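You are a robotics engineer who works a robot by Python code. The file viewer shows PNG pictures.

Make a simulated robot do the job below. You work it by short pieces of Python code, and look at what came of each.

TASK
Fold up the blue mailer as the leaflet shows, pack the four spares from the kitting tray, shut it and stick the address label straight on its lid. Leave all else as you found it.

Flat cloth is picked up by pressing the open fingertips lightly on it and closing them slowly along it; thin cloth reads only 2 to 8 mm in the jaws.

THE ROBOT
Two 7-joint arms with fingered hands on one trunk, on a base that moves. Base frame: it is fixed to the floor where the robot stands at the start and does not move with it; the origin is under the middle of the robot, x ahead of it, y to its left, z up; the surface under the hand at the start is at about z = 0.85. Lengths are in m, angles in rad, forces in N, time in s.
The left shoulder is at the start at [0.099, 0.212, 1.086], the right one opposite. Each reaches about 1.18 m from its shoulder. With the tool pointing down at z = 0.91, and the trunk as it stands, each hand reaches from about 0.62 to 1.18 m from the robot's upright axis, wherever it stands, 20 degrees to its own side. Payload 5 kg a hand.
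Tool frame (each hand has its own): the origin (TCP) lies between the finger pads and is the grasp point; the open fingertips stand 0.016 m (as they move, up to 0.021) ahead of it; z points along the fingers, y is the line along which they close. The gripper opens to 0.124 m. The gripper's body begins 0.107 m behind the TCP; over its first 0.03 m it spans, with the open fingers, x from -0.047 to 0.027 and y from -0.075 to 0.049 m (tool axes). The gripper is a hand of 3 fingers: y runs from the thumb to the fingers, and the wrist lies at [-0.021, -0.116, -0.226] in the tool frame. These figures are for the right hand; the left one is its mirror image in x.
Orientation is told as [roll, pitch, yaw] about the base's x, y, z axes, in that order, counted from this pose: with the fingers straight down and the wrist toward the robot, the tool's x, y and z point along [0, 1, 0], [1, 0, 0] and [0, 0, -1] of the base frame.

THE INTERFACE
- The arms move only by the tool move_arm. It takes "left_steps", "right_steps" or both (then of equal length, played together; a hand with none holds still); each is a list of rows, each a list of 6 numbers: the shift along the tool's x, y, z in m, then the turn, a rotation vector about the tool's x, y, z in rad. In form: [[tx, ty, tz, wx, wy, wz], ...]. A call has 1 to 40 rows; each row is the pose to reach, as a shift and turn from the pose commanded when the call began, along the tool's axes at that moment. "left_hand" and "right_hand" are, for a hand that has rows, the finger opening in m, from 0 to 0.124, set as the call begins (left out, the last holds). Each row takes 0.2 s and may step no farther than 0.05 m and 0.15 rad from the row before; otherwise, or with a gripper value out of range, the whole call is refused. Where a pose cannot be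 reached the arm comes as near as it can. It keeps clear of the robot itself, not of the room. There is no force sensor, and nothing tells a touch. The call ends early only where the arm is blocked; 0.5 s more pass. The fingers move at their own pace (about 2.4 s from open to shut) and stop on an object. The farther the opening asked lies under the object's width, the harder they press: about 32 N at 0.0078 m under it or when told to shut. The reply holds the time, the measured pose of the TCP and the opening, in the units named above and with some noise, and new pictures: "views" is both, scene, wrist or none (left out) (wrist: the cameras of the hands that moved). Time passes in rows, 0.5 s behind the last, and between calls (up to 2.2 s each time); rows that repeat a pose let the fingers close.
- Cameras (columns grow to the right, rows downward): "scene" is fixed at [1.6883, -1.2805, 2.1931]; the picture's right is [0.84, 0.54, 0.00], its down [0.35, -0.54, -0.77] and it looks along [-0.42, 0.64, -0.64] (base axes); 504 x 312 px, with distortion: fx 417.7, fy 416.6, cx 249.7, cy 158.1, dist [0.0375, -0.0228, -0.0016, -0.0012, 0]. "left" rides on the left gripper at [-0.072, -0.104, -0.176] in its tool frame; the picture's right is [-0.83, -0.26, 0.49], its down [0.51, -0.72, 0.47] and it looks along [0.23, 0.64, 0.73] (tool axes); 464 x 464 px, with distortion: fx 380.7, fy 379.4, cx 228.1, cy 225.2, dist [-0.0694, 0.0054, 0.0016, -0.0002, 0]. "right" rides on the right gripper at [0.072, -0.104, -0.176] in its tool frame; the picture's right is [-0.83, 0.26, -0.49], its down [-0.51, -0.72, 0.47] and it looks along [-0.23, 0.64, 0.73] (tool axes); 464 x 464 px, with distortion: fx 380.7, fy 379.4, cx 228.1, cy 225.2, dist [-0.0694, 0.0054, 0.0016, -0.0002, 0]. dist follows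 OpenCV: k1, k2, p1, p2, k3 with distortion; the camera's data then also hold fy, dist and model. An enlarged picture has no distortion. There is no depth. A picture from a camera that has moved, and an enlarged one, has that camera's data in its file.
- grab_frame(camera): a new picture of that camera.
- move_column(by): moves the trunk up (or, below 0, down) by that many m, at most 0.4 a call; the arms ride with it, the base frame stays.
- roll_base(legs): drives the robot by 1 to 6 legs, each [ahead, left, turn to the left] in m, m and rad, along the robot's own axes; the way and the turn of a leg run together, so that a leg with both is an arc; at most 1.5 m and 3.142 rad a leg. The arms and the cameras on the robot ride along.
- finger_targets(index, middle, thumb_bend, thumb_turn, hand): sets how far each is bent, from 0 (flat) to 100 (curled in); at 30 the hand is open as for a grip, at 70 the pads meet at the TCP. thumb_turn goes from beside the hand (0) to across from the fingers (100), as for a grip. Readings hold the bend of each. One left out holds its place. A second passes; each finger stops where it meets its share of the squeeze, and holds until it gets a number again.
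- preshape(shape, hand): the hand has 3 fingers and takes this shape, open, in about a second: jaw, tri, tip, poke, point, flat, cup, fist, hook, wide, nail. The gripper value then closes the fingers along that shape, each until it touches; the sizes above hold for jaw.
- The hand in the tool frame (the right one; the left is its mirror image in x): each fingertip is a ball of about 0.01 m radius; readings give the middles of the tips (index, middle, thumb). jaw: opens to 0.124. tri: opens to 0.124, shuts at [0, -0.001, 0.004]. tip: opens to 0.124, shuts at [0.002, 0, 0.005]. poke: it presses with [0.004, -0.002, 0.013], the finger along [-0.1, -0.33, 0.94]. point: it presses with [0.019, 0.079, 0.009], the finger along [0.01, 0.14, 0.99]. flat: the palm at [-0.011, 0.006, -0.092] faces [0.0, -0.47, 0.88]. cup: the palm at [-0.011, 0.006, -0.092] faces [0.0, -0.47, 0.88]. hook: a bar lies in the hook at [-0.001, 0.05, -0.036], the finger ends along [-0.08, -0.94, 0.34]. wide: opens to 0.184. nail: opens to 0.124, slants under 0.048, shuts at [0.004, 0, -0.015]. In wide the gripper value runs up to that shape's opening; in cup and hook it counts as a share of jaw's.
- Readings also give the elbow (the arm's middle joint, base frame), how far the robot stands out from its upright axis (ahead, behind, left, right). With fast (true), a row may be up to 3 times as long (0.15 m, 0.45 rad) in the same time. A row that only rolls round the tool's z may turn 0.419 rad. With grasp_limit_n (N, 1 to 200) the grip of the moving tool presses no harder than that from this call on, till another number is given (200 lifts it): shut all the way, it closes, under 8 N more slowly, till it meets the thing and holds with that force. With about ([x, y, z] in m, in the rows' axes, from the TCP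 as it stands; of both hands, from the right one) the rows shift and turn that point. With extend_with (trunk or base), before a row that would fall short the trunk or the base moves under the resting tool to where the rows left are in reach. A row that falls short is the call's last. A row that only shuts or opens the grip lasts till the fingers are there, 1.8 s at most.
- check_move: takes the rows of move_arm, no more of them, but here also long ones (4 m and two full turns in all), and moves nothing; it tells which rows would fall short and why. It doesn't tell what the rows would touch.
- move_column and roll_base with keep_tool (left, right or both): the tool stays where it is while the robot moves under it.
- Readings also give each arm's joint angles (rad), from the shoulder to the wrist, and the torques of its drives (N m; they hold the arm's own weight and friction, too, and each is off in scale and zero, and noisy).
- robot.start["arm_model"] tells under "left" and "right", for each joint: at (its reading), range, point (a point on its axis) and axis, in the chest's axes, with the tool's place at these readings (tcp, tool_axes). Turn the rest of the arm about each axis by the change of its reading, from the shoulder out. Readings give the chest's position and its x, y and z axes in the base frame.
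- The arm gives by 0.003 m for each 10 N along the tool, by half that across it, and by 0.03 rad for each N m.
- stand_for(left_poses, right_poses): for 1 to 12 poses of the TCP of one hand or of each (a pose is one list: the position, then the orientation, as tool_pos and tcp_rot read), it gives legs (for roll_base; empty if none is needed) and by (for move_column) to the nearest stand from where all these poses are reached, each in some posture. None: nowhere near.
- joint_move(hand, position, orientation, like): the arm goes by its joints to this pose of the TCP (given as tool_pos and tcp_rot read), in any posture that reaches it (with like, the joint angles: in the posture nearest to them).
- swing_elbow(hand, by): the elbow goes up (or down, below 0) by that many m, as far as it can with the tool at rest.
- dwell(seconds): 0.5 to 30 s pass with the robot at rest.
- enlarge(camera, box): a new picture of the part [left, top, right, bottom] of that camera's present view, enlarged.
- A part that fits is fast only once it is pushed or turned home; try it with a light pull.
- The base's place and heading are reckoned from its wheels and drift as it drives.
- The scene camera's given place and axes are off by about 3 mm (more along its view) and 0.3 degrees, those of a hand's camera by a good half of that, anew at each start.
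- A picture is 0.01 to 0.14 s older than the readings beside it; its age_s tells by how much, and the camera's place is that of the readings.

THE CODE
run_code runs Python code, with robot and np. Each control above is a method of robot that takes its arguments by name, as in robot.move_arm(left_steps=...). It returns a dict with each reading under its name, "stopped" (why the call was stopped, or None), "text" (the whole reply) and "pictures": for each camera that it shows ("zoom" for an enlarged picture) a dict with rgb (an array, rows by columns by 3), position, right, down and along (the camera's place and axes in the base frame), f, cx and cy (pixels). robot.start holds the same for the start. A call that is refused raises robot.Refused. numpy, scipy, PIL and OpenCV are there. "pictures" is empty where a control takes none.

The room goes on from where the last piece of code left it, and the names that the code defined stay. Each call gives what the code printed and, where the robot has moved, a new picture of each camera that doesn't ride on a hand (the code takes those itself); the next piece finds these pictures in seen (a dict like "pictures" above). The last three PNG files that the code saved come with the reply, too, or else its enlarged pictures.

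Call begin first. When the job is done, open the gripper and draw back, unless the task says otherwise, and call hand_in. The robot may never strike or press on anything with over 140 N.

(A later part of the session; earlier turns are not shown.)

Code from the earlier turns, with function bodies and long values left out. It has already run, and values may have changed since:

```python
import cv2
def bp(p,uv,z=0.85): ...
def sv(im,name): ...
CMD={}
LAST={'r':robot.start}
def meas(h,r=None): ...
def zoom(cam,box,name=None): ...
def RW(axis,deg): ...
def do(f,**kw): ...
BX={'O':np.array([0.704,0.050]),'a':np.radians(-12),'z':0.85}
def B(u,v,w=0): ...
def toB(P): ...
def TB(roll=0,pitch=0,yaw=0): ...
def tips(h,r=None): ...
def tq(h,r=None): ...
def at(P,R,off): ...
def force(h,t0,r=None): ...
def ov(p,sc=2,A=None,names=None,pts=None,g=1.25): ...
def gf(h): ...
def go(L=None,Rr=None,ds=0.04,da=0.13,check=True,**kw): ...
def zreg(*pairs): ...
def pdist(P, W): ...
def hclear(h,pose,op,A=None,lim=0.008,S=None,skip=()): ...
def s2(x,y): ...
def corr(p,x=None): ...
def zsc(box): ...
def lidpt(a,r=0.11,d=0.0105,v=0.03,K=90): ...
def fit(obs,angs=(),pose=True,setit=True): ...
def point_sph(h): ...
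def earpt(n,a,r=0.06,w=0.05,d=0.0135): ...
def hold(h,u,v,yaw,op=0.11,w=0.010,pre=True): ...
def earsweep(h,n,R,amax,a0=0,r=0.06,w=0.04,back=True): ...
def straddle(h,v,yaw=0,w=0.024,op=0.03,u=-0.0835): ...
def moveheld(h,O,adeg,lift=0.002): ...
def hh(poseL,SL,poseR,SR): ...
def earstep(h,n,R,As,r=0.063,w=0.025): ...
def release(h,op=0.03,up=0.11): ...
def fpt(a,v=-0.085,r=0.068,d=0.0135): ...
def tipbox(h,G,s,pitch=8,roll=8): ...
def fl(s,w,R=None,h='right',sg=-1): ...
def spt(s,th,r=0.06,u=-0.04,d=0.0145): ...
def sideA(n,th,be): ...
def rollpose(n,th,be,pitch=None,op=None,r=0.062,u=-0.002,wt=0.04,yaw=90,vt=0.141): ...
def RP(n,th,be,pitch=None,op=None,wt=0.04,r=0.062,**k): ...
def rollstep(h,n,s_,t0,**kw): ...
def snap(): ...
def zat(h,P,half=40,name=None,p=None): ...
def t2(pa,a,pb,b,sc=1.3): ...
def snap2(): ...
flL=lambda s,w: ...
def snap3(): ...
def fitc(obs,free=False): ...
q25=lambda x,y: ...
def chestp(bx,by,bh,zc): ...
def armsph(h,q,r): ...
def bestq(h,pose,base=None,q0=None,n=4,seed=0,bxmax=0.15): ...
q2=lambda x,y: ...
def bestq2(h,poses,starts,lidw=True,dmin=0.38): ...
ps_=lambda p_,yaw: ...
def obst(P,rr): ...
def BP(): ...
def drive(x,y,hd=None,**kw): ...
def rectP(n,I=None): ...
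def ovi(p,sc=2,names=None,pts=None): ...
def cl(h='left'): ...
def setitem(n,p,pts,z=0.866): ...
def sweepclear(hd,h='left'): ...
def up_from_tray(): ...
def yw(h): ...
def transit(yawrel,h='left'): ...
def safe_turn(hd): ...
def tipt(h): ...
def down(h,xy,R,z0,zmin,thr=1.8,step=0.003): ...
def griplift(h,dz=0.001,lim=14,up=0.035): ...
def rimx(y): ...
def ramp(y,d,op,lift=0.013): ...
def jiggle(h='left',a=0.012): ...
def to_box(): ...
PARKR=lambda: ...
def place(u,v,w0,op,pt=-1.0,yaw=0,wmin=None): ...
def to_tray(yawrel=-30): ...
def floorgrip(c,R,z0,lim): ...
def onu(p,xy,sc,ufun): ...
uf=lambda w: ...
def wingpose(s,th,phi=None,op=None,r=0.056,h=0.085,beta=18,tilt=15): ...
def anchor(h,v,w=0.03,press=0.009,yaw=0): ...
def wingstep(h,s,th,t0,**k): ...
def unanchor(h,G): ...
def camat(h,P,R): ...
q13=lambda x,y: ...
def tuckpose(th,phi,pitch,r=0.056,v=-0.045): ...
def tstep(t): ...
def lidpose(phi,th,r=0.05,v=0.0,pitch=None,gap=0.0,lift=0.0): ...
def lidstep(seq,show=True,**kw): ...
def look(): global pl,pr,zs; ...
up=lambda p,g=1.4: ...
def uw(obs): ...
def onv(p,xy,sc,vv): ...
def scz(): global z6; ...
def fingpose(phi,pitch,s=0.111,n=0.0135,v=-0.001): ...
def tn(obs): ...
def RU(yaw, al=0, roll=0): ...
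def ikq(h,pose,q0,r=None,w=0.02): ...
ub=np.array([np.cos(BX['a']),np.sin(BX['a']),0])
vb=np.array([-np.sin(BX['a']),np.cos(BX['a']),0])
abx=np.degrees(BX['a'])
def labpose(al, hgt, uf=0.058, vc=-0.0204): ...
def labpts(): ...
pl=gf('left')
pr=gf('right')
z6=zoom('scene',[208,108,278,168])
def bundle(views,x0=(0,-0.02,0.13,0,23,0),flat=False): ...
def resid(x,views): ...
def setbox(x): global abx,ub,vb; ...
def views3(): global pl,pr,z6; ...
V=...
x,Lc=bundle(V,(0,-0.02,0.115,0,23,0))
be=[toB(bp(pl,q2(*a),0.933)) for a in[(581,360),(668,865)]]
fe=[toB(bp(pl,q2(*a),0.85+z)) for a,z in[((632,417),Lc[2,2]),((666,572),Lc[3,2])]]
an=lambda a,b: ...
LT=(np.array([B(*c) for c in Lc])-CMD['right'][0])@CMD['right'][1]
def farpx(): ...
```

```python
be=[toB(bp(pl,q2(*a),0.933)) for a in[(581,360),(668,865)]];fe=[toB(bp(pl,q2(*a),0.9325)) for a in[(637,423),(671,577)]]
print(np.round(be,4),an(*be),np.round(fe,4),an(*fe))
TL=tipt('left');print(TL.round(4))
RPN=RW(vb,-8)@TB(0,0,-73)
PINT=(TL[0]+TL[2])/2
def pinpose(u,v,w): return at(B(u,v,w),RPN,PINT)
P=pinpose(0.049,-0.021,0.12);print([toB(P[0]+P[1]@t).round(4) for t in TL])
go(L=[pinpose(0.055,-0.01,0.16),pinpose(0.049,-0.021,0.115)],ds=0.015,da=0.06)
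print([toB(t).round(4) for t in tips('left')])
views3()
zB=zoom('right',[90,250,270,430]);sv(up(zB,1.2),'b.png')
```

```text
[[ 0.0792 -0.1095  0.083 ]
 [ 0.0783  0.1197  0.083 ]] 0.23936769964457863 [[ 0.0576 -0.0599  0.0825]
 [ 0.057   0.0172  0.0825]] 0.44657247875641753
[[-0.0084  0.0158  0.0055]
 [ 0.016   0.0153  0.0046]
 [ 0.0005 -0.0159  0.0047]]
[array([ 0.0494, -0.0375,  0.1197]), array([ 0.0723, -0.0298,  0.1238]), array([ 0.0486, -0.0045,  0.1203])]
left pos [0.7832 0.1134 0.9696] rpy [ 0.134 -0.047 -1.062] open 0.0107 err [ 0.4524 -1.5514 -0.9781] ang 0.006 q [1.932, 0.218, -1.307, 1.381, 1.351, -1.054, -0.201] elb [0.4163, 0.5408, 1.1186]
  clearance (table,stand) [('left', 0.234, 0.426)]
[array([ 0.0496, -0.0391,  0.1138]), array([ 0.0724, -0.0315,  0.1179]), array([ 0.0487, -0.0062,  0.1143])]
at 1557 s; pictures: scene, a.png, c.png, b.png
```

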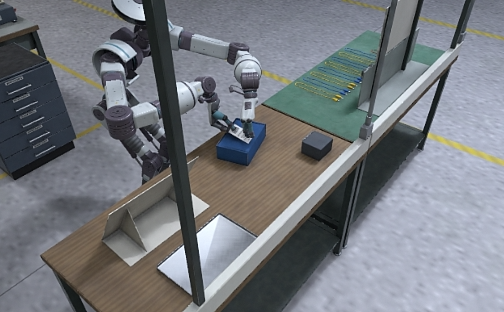

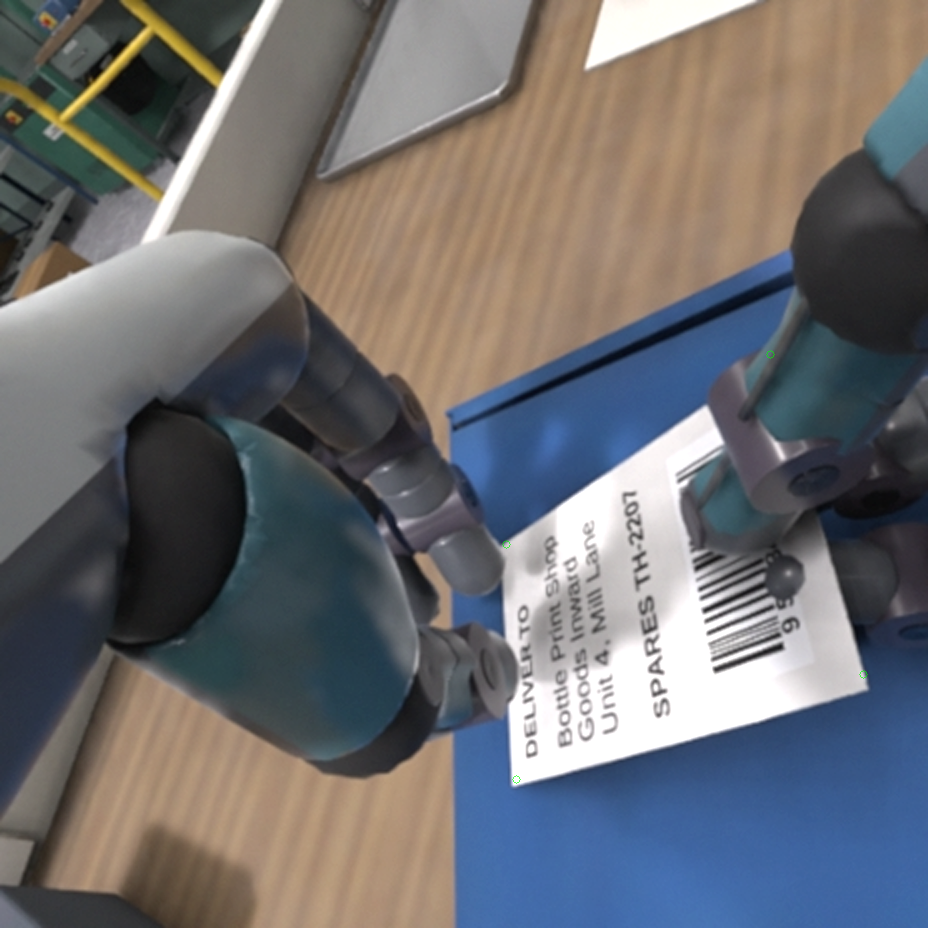

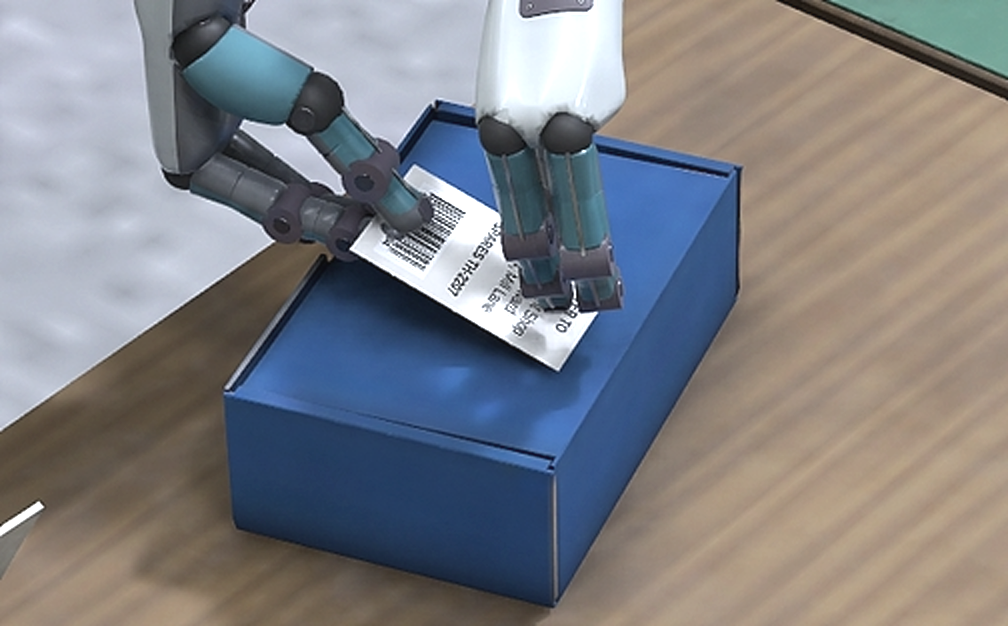

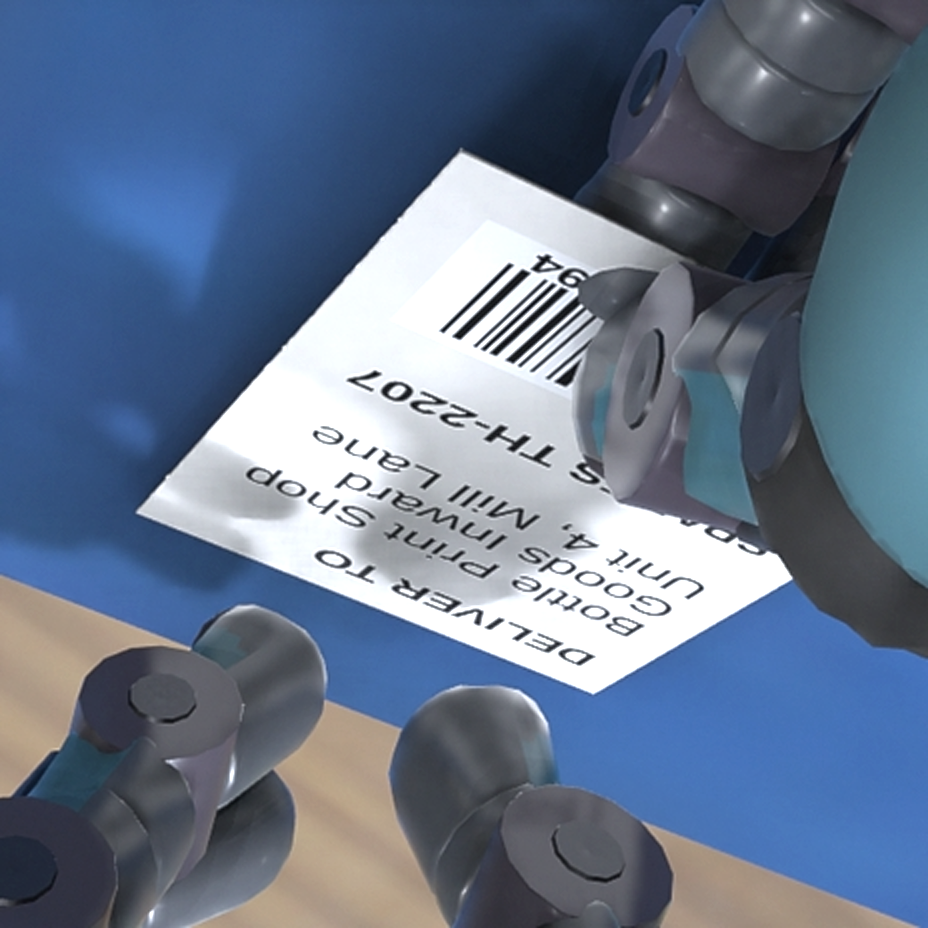

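```python
print([toB(bp(pl,q2(*a),0.9325)).round(4) for a in[(503,546),(514,786),(453,435),(457,920)]])
go(L=[pinpose(0.049,-0.020,0.103)],ds=0.004,quiet=True);t0=tq('left')
for w in(0.100,0.098,0.0965,0.095):
    go(L=[pinpose(0.049,-0.020,w)],ds=0.002,quiet=True)
    print(w,(-force('left',t0)).round(1),((meas('left')[0]-CMD['left'][0])*1000).round(1),[toB(t).round(4)[[0,2]] for t in tips('left')])
views3()
zB=zoom('right',[90,250,270,430]);sv(up(zB,1.2),'b.png')
```

```text
[array([ 0.0586, -0.0596,  0.0825]), array([0.0581, 0.0181, 0.0825]), array([ 0.0802, -0.115 ,  0.0825]), array([0.0792, 0.0521, 0.0825])]
0.1 [-1.2 -0.2  3.2] [ 1.2 -1.1  2. ] [array([0.0504, 0.1018]), array([0.0732, 0.1059]), array([0.049 , 0.1038])]
0.098 [0.8 0.8 5.6] [ 1.  -0.7  1.8] [array([0.0502, 0.0996]), array([0.0731, 0.1037]), array([0.0497, 0.1016])]
0.0965 [ 2.9 -0.1  8.4] [0.6 0.3 4.2] [array([0.05  , 0.1004]), array([0.0729, 0.1046]), array([0.0504, 0.1023])]
0.095 [ 0.3  0.5 11.8] [0.7 0.1 6.2] [array([0.0501, 0.1009]), array([0.0729, 0.1051]), array([0.0502, 0.1021])]
at 1561 s; pictures: scene, a.png, c.png, b.png
```

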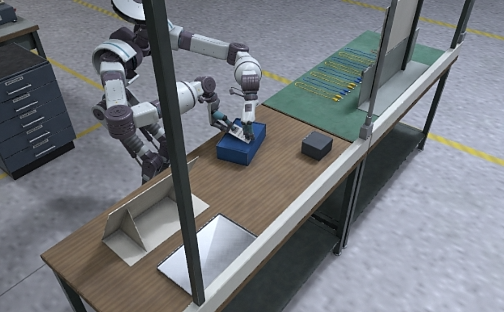

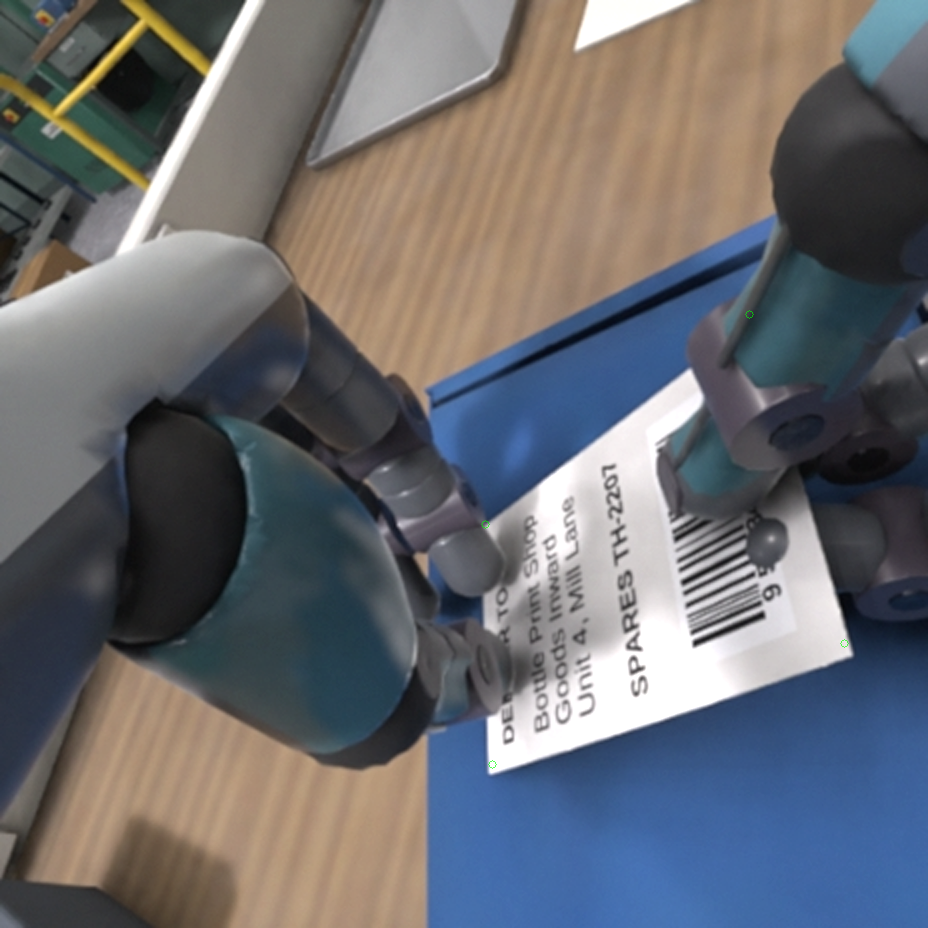

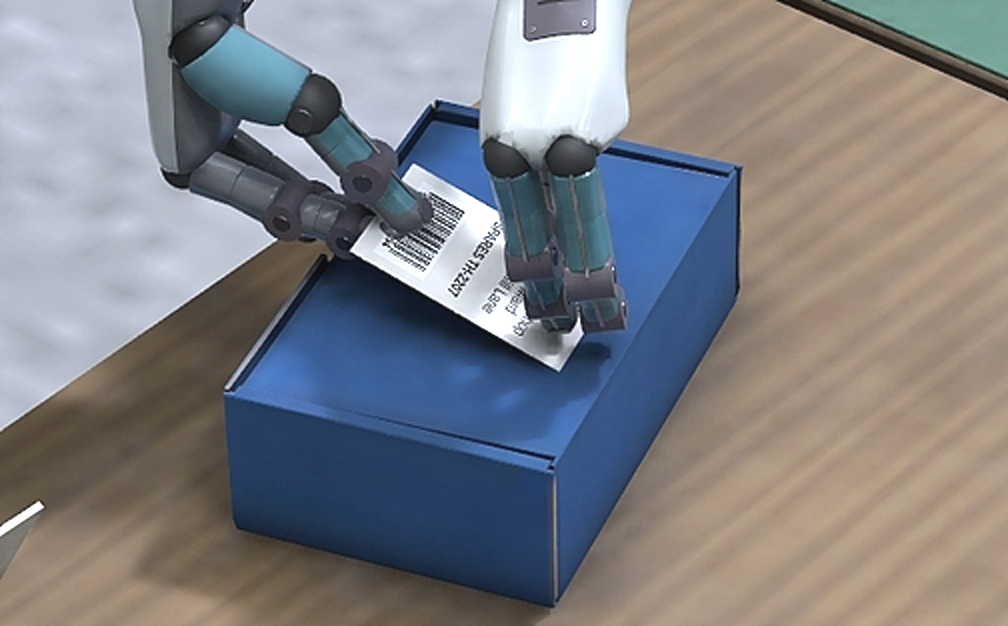

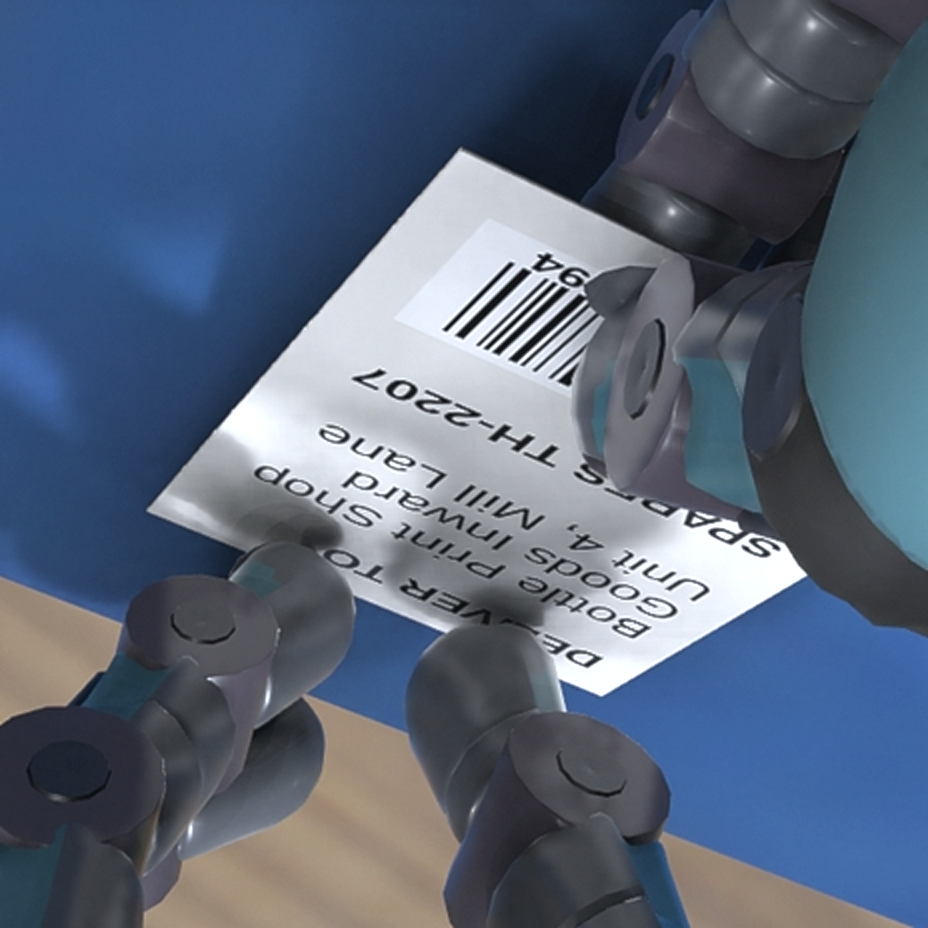

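```python
go(L=[pinpose(0.049,-0.020,0.097)],ds=0.002,quiet=True)
print((-force('left',t0)).round(1),[toB(t).round(4)[[0,2]] for t in tips('left')])
go(Rr=[(None,None)],rh=0.008,quiet=True);do('dwell',seconds=0.7)
print(LAST['r']['right_opening'],(-force('left',t0)).round(1),[toB(t).round(4)[[0,2]] for t in tips('left')],[toB(t).round(4) for t in tips('right')])
views3()
zB=zoom('right',[90,250,270,430]);sv(up(zB,1.2),'b.png')
```

```text
[ 0.5 -0.1  9.3] [array([0.0507, 0.0998]), array([0.0736, 0.104 ]), array([0.0496, 0.1008])]
0.0075 [0.7 0.4 8.9] [array([0.051 , 0.1014]), array([0.0739, 0.1056]), array([0.0487, 0.102 ])] [array([-0.0424, -0.0316,  0.1079]), array([-0.0417, -0.0075,  0.1075]), array([-0.0298, -0.0256,  0.1338])]
at 1563 s; pictures: scene, a.png, c.png, b.png
```

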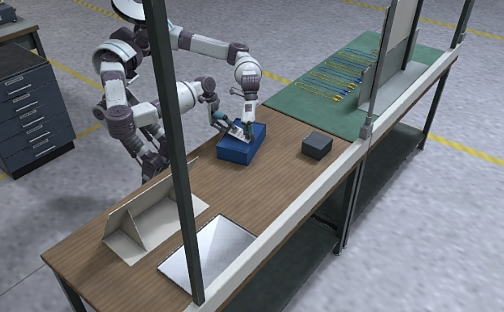

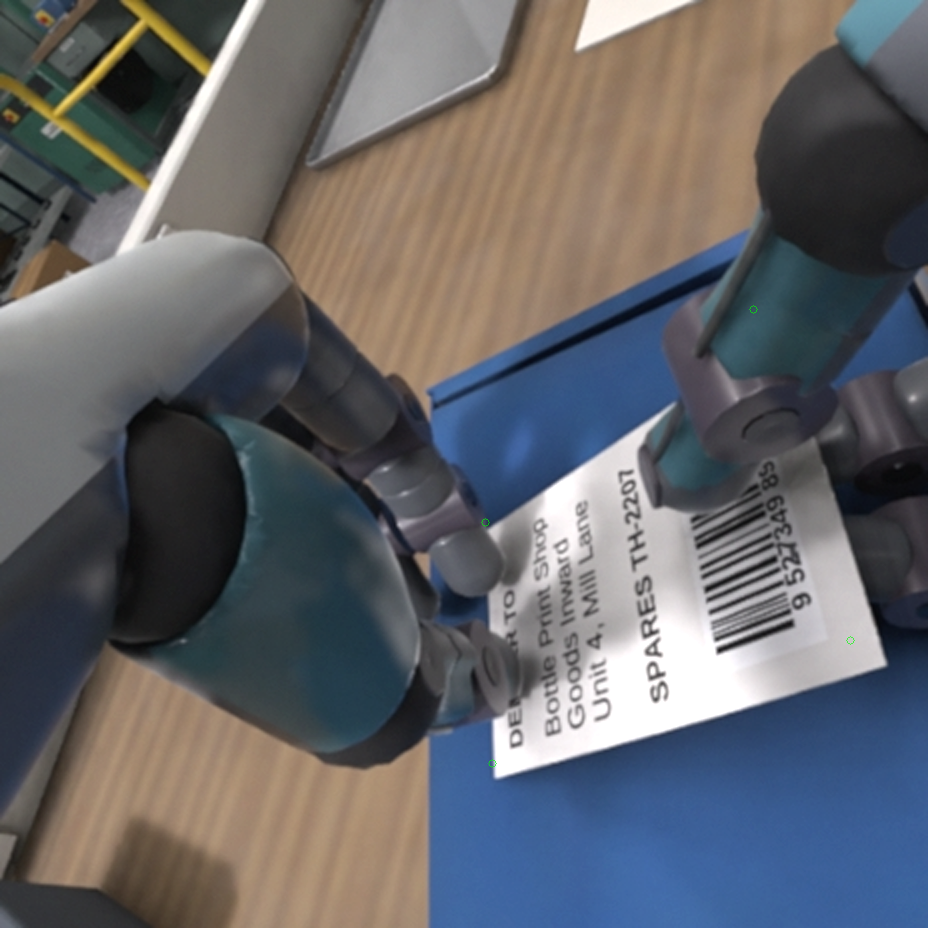

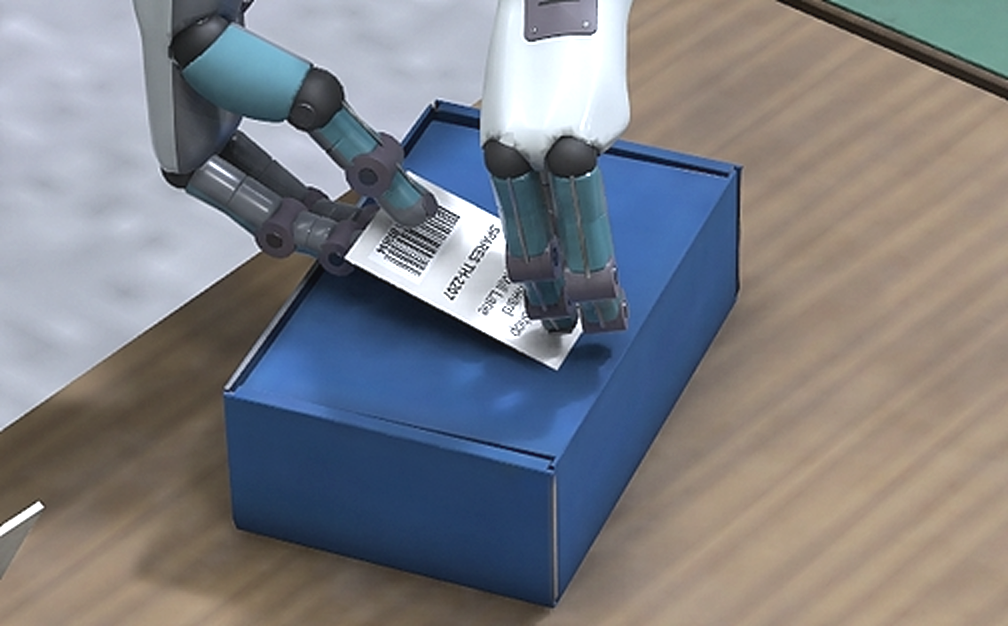

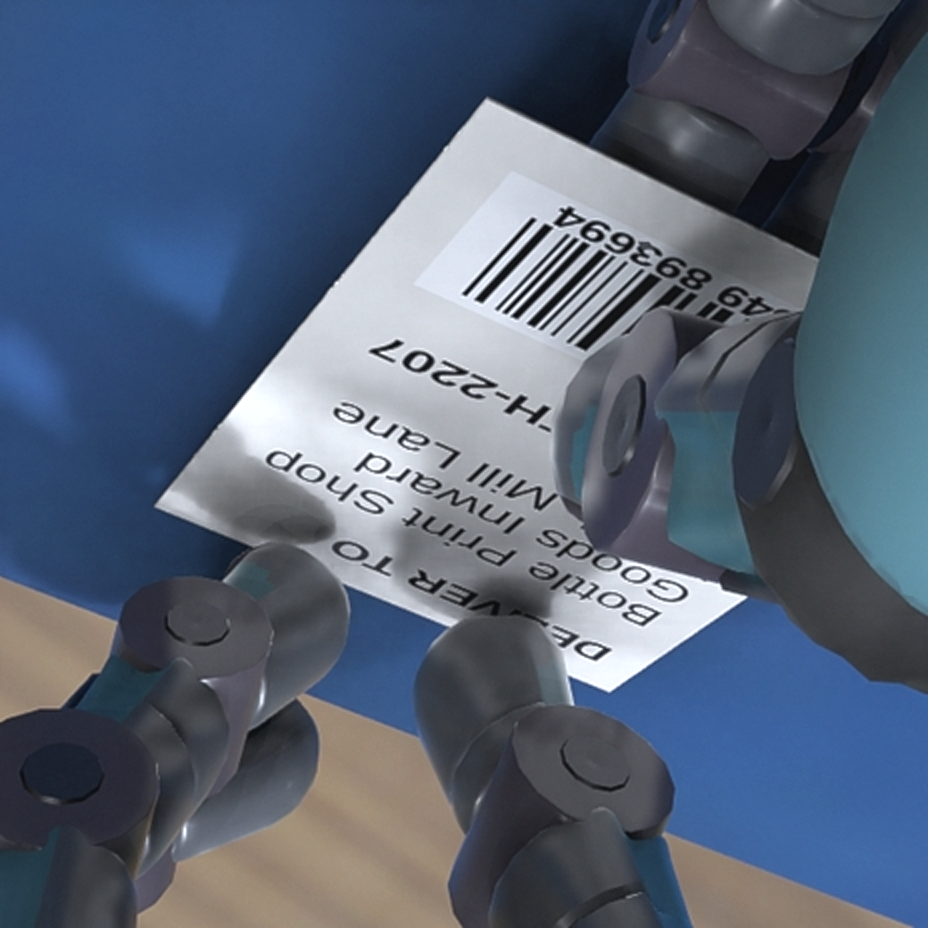

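```python
pR0,RR0=CMD['right']
go(Rr=[(pR0-ub*0.012+[0,0,0.001],RR0)],ds=0.0015,quiet=True)
print((-force('left',t0)).round(1),[toB(t).round(4)[[0,2]] for t in tips('left')],[toB(t).round(4) for t in tips('right')])
pl=gf('left');sv(up(pl,1.25),'a.png');z6=zoom('scene',[208,108,278,168]);sv(up(z6,1.2),'c.png')
```

```text
[-1.2 -0.1  6.7] [array([0.0505, 0.0979]), array([0.0733, 0.102 ]), array([0.0488, 0.0998])] [array([-0.0547, -0.0304,  0.1071]), array([-0.054 , -0.0064,  0.1077]), array([-0.0413, -0.0237,  0.1334])]
at 1568 s; pictures: scene, a.png, c.png
```

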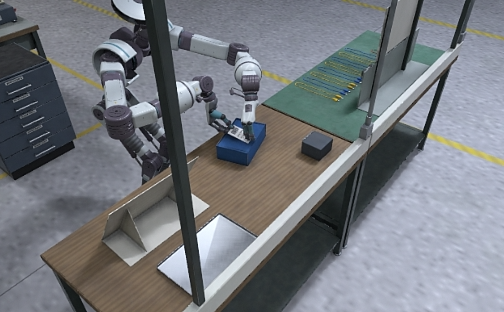

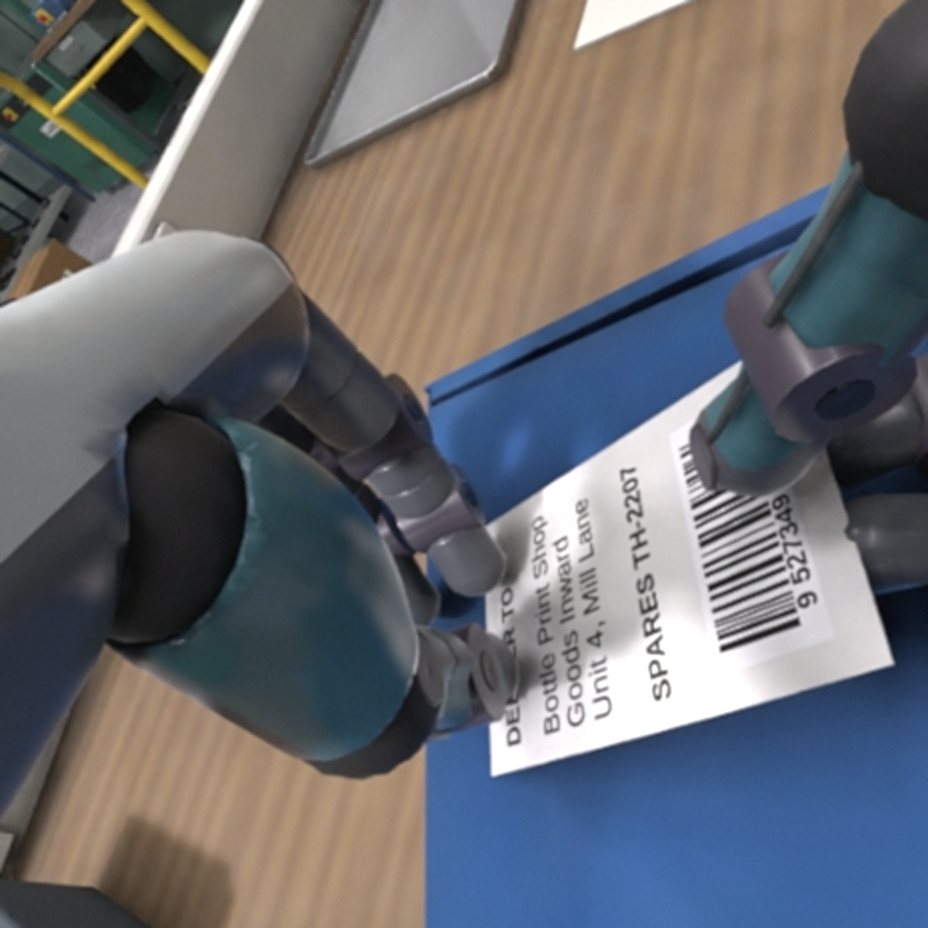

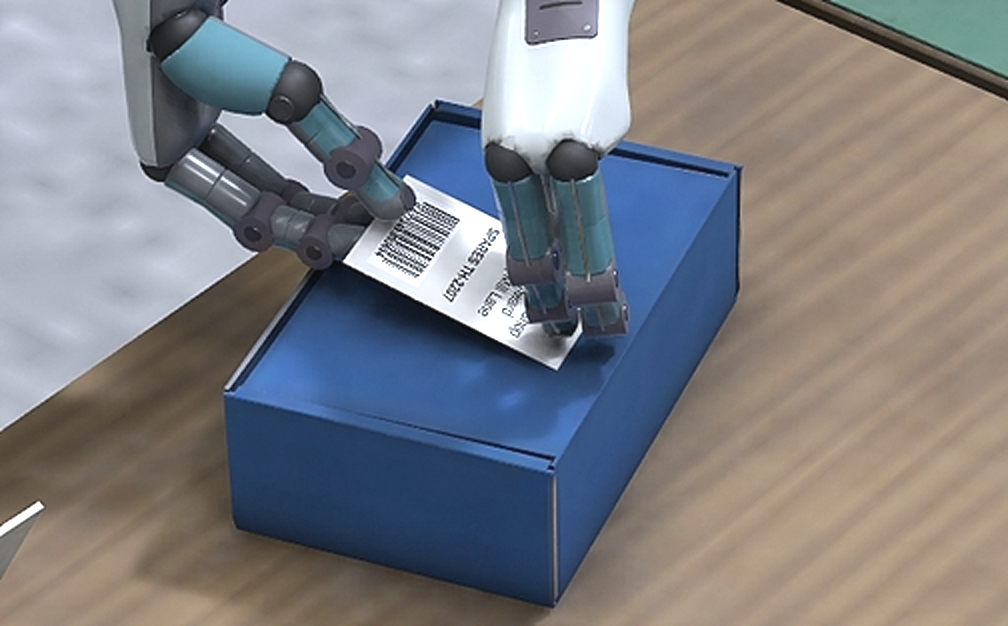

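```python
go(Rr=[(pR0-ub*0.022+[0,0,0.0005],RR0),(pR0-ub*0.045,RR0)],L=[pinpose(0.049,-0.020,0.095),pinpose(0.049,-0.020,0.094)],ds=0.0015,quiet=True)
print((-force('left',t0)).round(1),[toB(t).round(4)[[0,2]] for t in tips('left')],[toB(t).round(4) for t in tips('right')])
pl=gf('left');sv(up(pl,1.25),'a.png');pr=gf('right');sv(up(pr,1.25),'b.png');z6=zoom('scene',[208,108,278,168]);sv(up(z6,1.2),'c.png')
```

```text
[-0.8  0.2  5.5] [array([0.0496, 0.0959]), array([0.0739, 0.1   ]), array([0.0499, 0.0969])] [array([-0.0868, -0.0301,  0.1073]), array([-0.0859, -0.0074,  0.1087]), array([-0.0734, -0.0235,  0.1336])]
at 1573 s; pictures: scene, a.png, b.png, c.png
```

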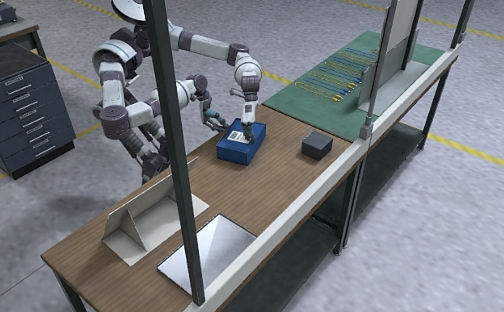

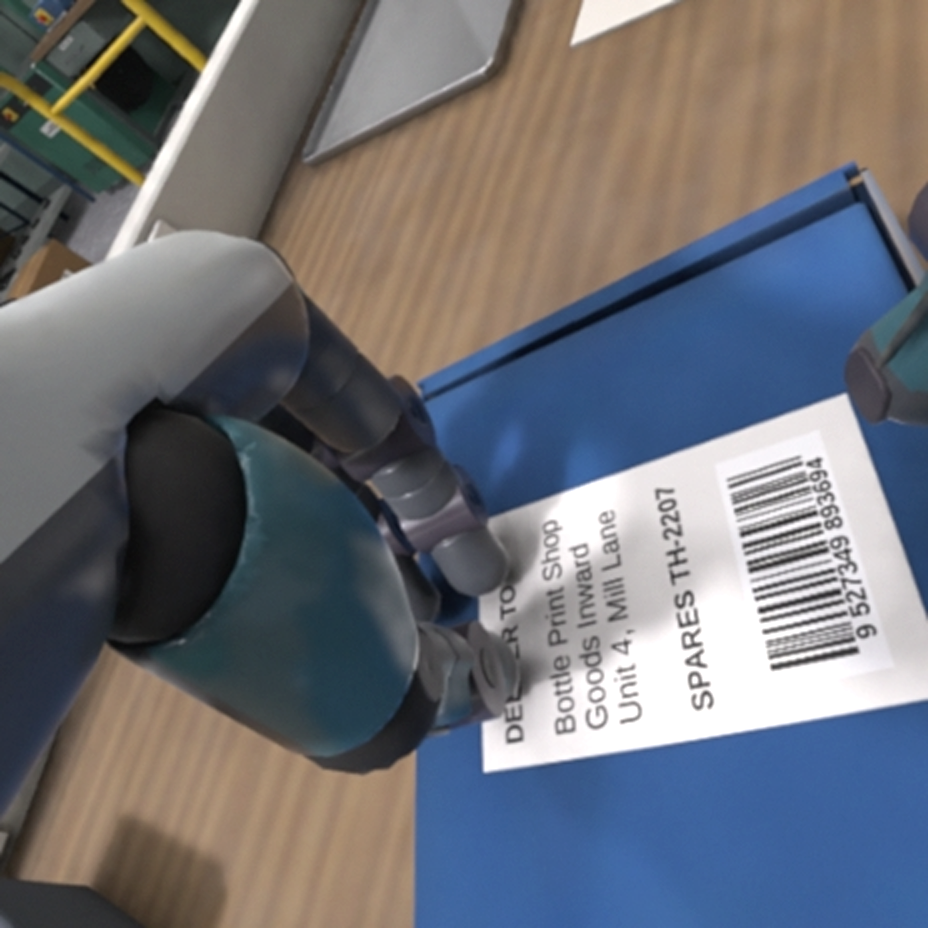

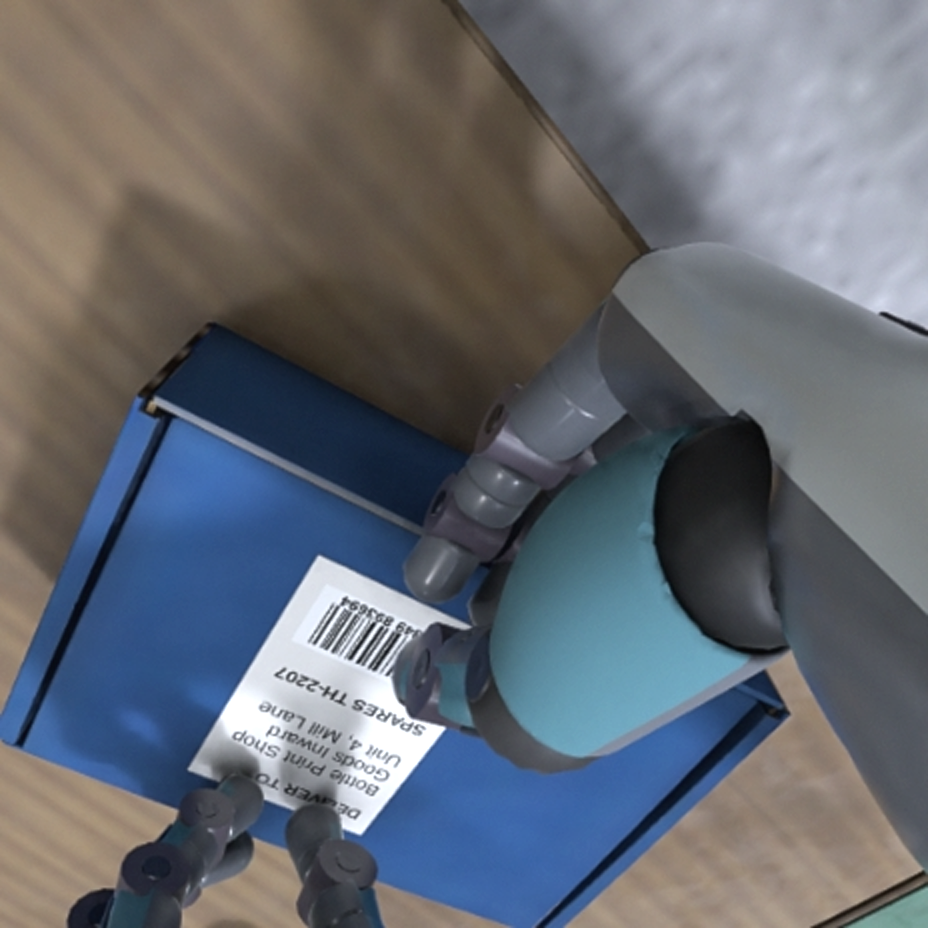

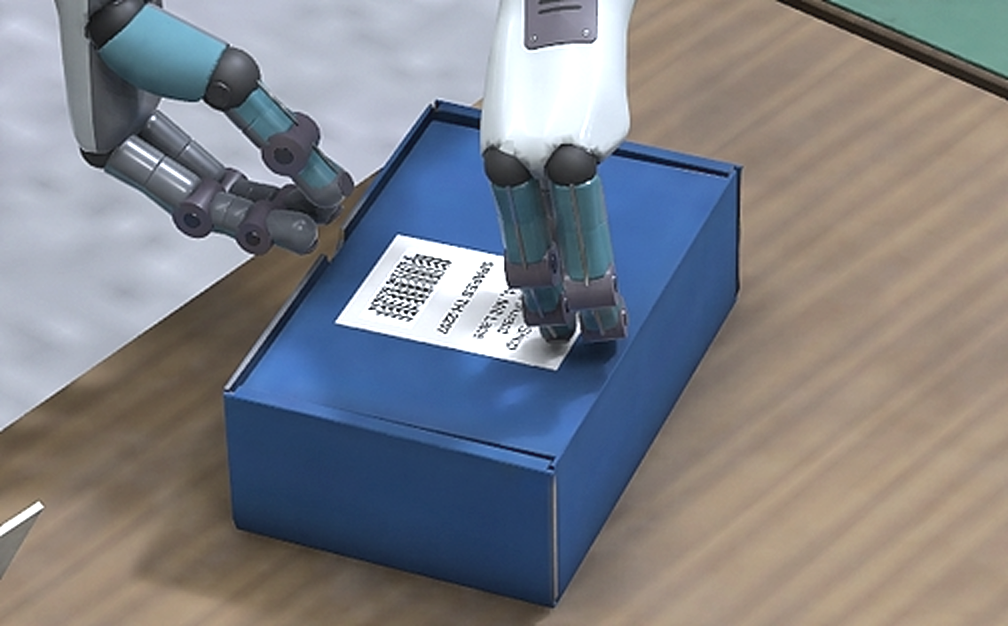

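```python
V=[(z6,{'fr':(224,392),'br':(552,469),'bl':(741,167),'fl':(436,100),'fr0':(236,528),'br0':(552,605),'NR':(335,323),'FR':(556,369),'NL':(397,235)}),
 (pl,{'br':(418,382),'fr':(855,163),'FL':(484,772),'NR':(846,394)}),
 (pr,{'fr':(138,394),'fl':(791,713),'NR':(318,556),'FR':(188,770),'FL':(361,834)})]
x,Lc=bundle(V,(0,-0.02,0.081,0,0,0));resid(x,V)
go(Rr=[(B(-0.10,0.0,0.16),RR0),(B(-0.05,0.10,0.19),RR0)],ds=0.02) if False else None
go(Rr=[(B(-0.12,-0.02,0.16),RU(abx,25))],ds=0.02,quiet=True)
pr=gf('right');sv(up(pr,1.25),'b.png')
```

```text
box [0.7286 0.1226] 12.02 label centre [-0.0003 -0.0189  0.0802] roll,tilt,yaw [-0.8  -1.1   0.05] rms 0.69 max 2.24
[[-0.0583  0.0193  0.0785]
 [-0.0583 -0.0571  0.0796]
 [ 0.0577 -0.057   0.0818]
 [ 0.0577  0.0194  0.0808]]
[-0.13  0.09  0.09] [3.7 2.1 1.1] {'fr': [0.4, 0.5, 0.4], 'br': [1.0, 0.0, -0.4], 'bl': [-0.7, -0.6, -0.5], 'fl': [-0.9, -0.9, -0.7], 'fr0': [-1.4, 0.3, 1.1], 'br0': [1.0, 0.3, -0.1], 'NR': [-0.6, 0.3, 0.7], 'FR': [1.4, 0.2, -0.4], 'NL': [-0.5, -0.4, -0.2]}
[ 0.1  -0.12 -0.25] [ 0.8 -0.5 -0.2] {'br': [-0.4, -0.3, -0.0], 'fr': [-0.2, 0.5, -0.5], 'FL': [0.2, -0.1, 0.2], 'NR': [0.1, 0.0, -0.0]}
[ 0.    0.15 -0.4 ] [-1.7 -0.  -2.7] {'fr': [0.1, 0.7, -0.1], 'fl': [1.2, -0.5, 0.1], 'NR': [-0.9, 0.2, -0.5], 'FR': [0.3, -0.2, 0.3], 'FL': [0.0, -0.0, -0.0]}
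at 1574 s; pictures: scene, b.png
```

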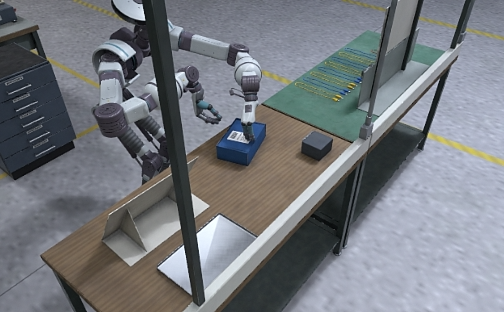

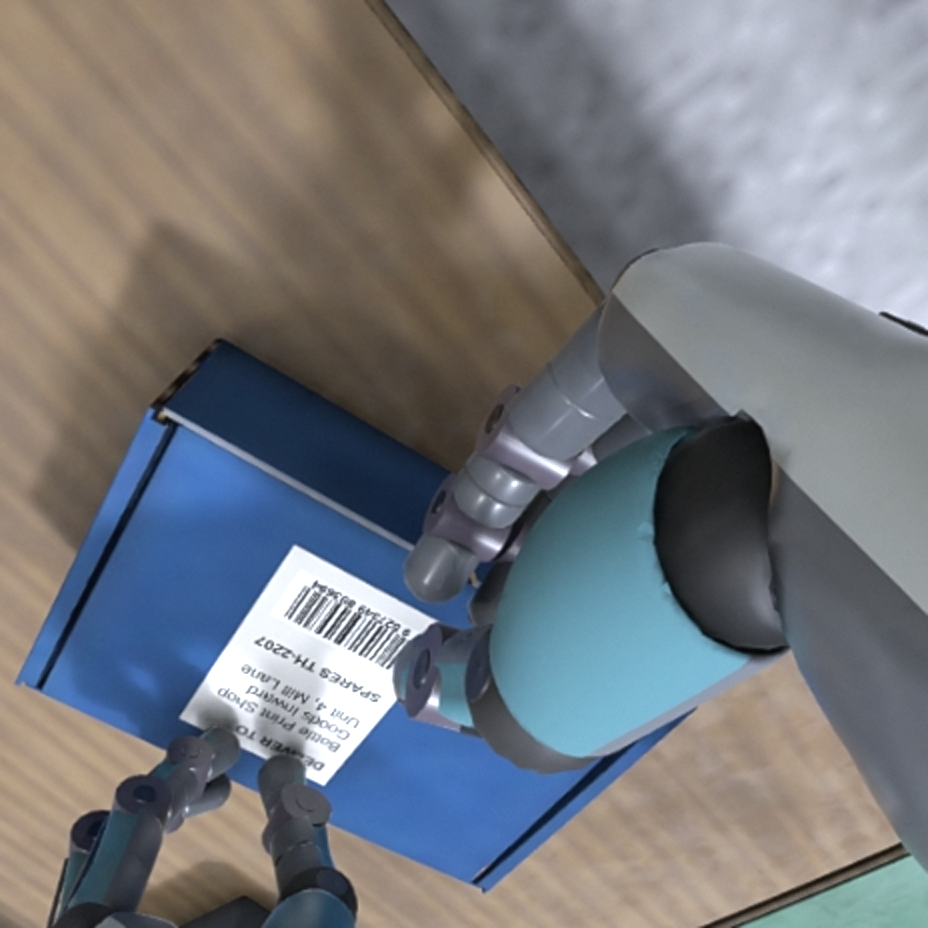

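```python
go(Rr=[(B(-0.17,-0.10,0.20),RU(abx,25))],ds=0.02,quiet=True)
cw=lambda u:0.0968+0.024*(u-0.05)
def pressat(u,v,d=0.005,hold=1.0):
    go(L=[pinpose(u,v,cw(u)+0.007)],ds=0.008,quiet=True);tt=tq('left')
    go(L=[pinpose(u,v,cw(u)-d)],ds=0.003,quiet=True);do('dwell',seconds=hold)
    print((u,v),'F',(-force('left',tt)).round(1),[toB(t).round(4).tolist() for t in tips('left')[[0,2]]])
    go(L=[pinpose(u,v,cw(u)+0.007)],ds=0.004,quiet=True)
go(L=[pinpose(0.049,-0.020,0.0915)],ds=0.002,quiet=True);do('dwell',seconds=1.0)
go(L=[pinpose(0.049,-0.020,0.104)],ds=0.003,quiet=True)
pressat(0.0,-0.019)
pressat(0.0,-0.003)
pr=gf('right');sv(up(pr,1.25),'b.png');pl=gf('left');sv(up(pl,1.25),'a.png');z6=zoom('scene',[208,108,278,168]);sv(up(z6,1.2),'c.png')
```

```text
(0.0, -0.019) F [-1.   1.2  6. ] [[-0.0, -0.0356, 0.0946], [-0.0, -0.0024, 0.0958]]
(0.0, -0.003) F [ 1.9 -1.9  5.2] [[0.0004, -0.0189, 0.0955], [0.0002, 0.0135, 0.0967]]
at 1587 s; pictures: scene, b.png, a.png, c.png
```

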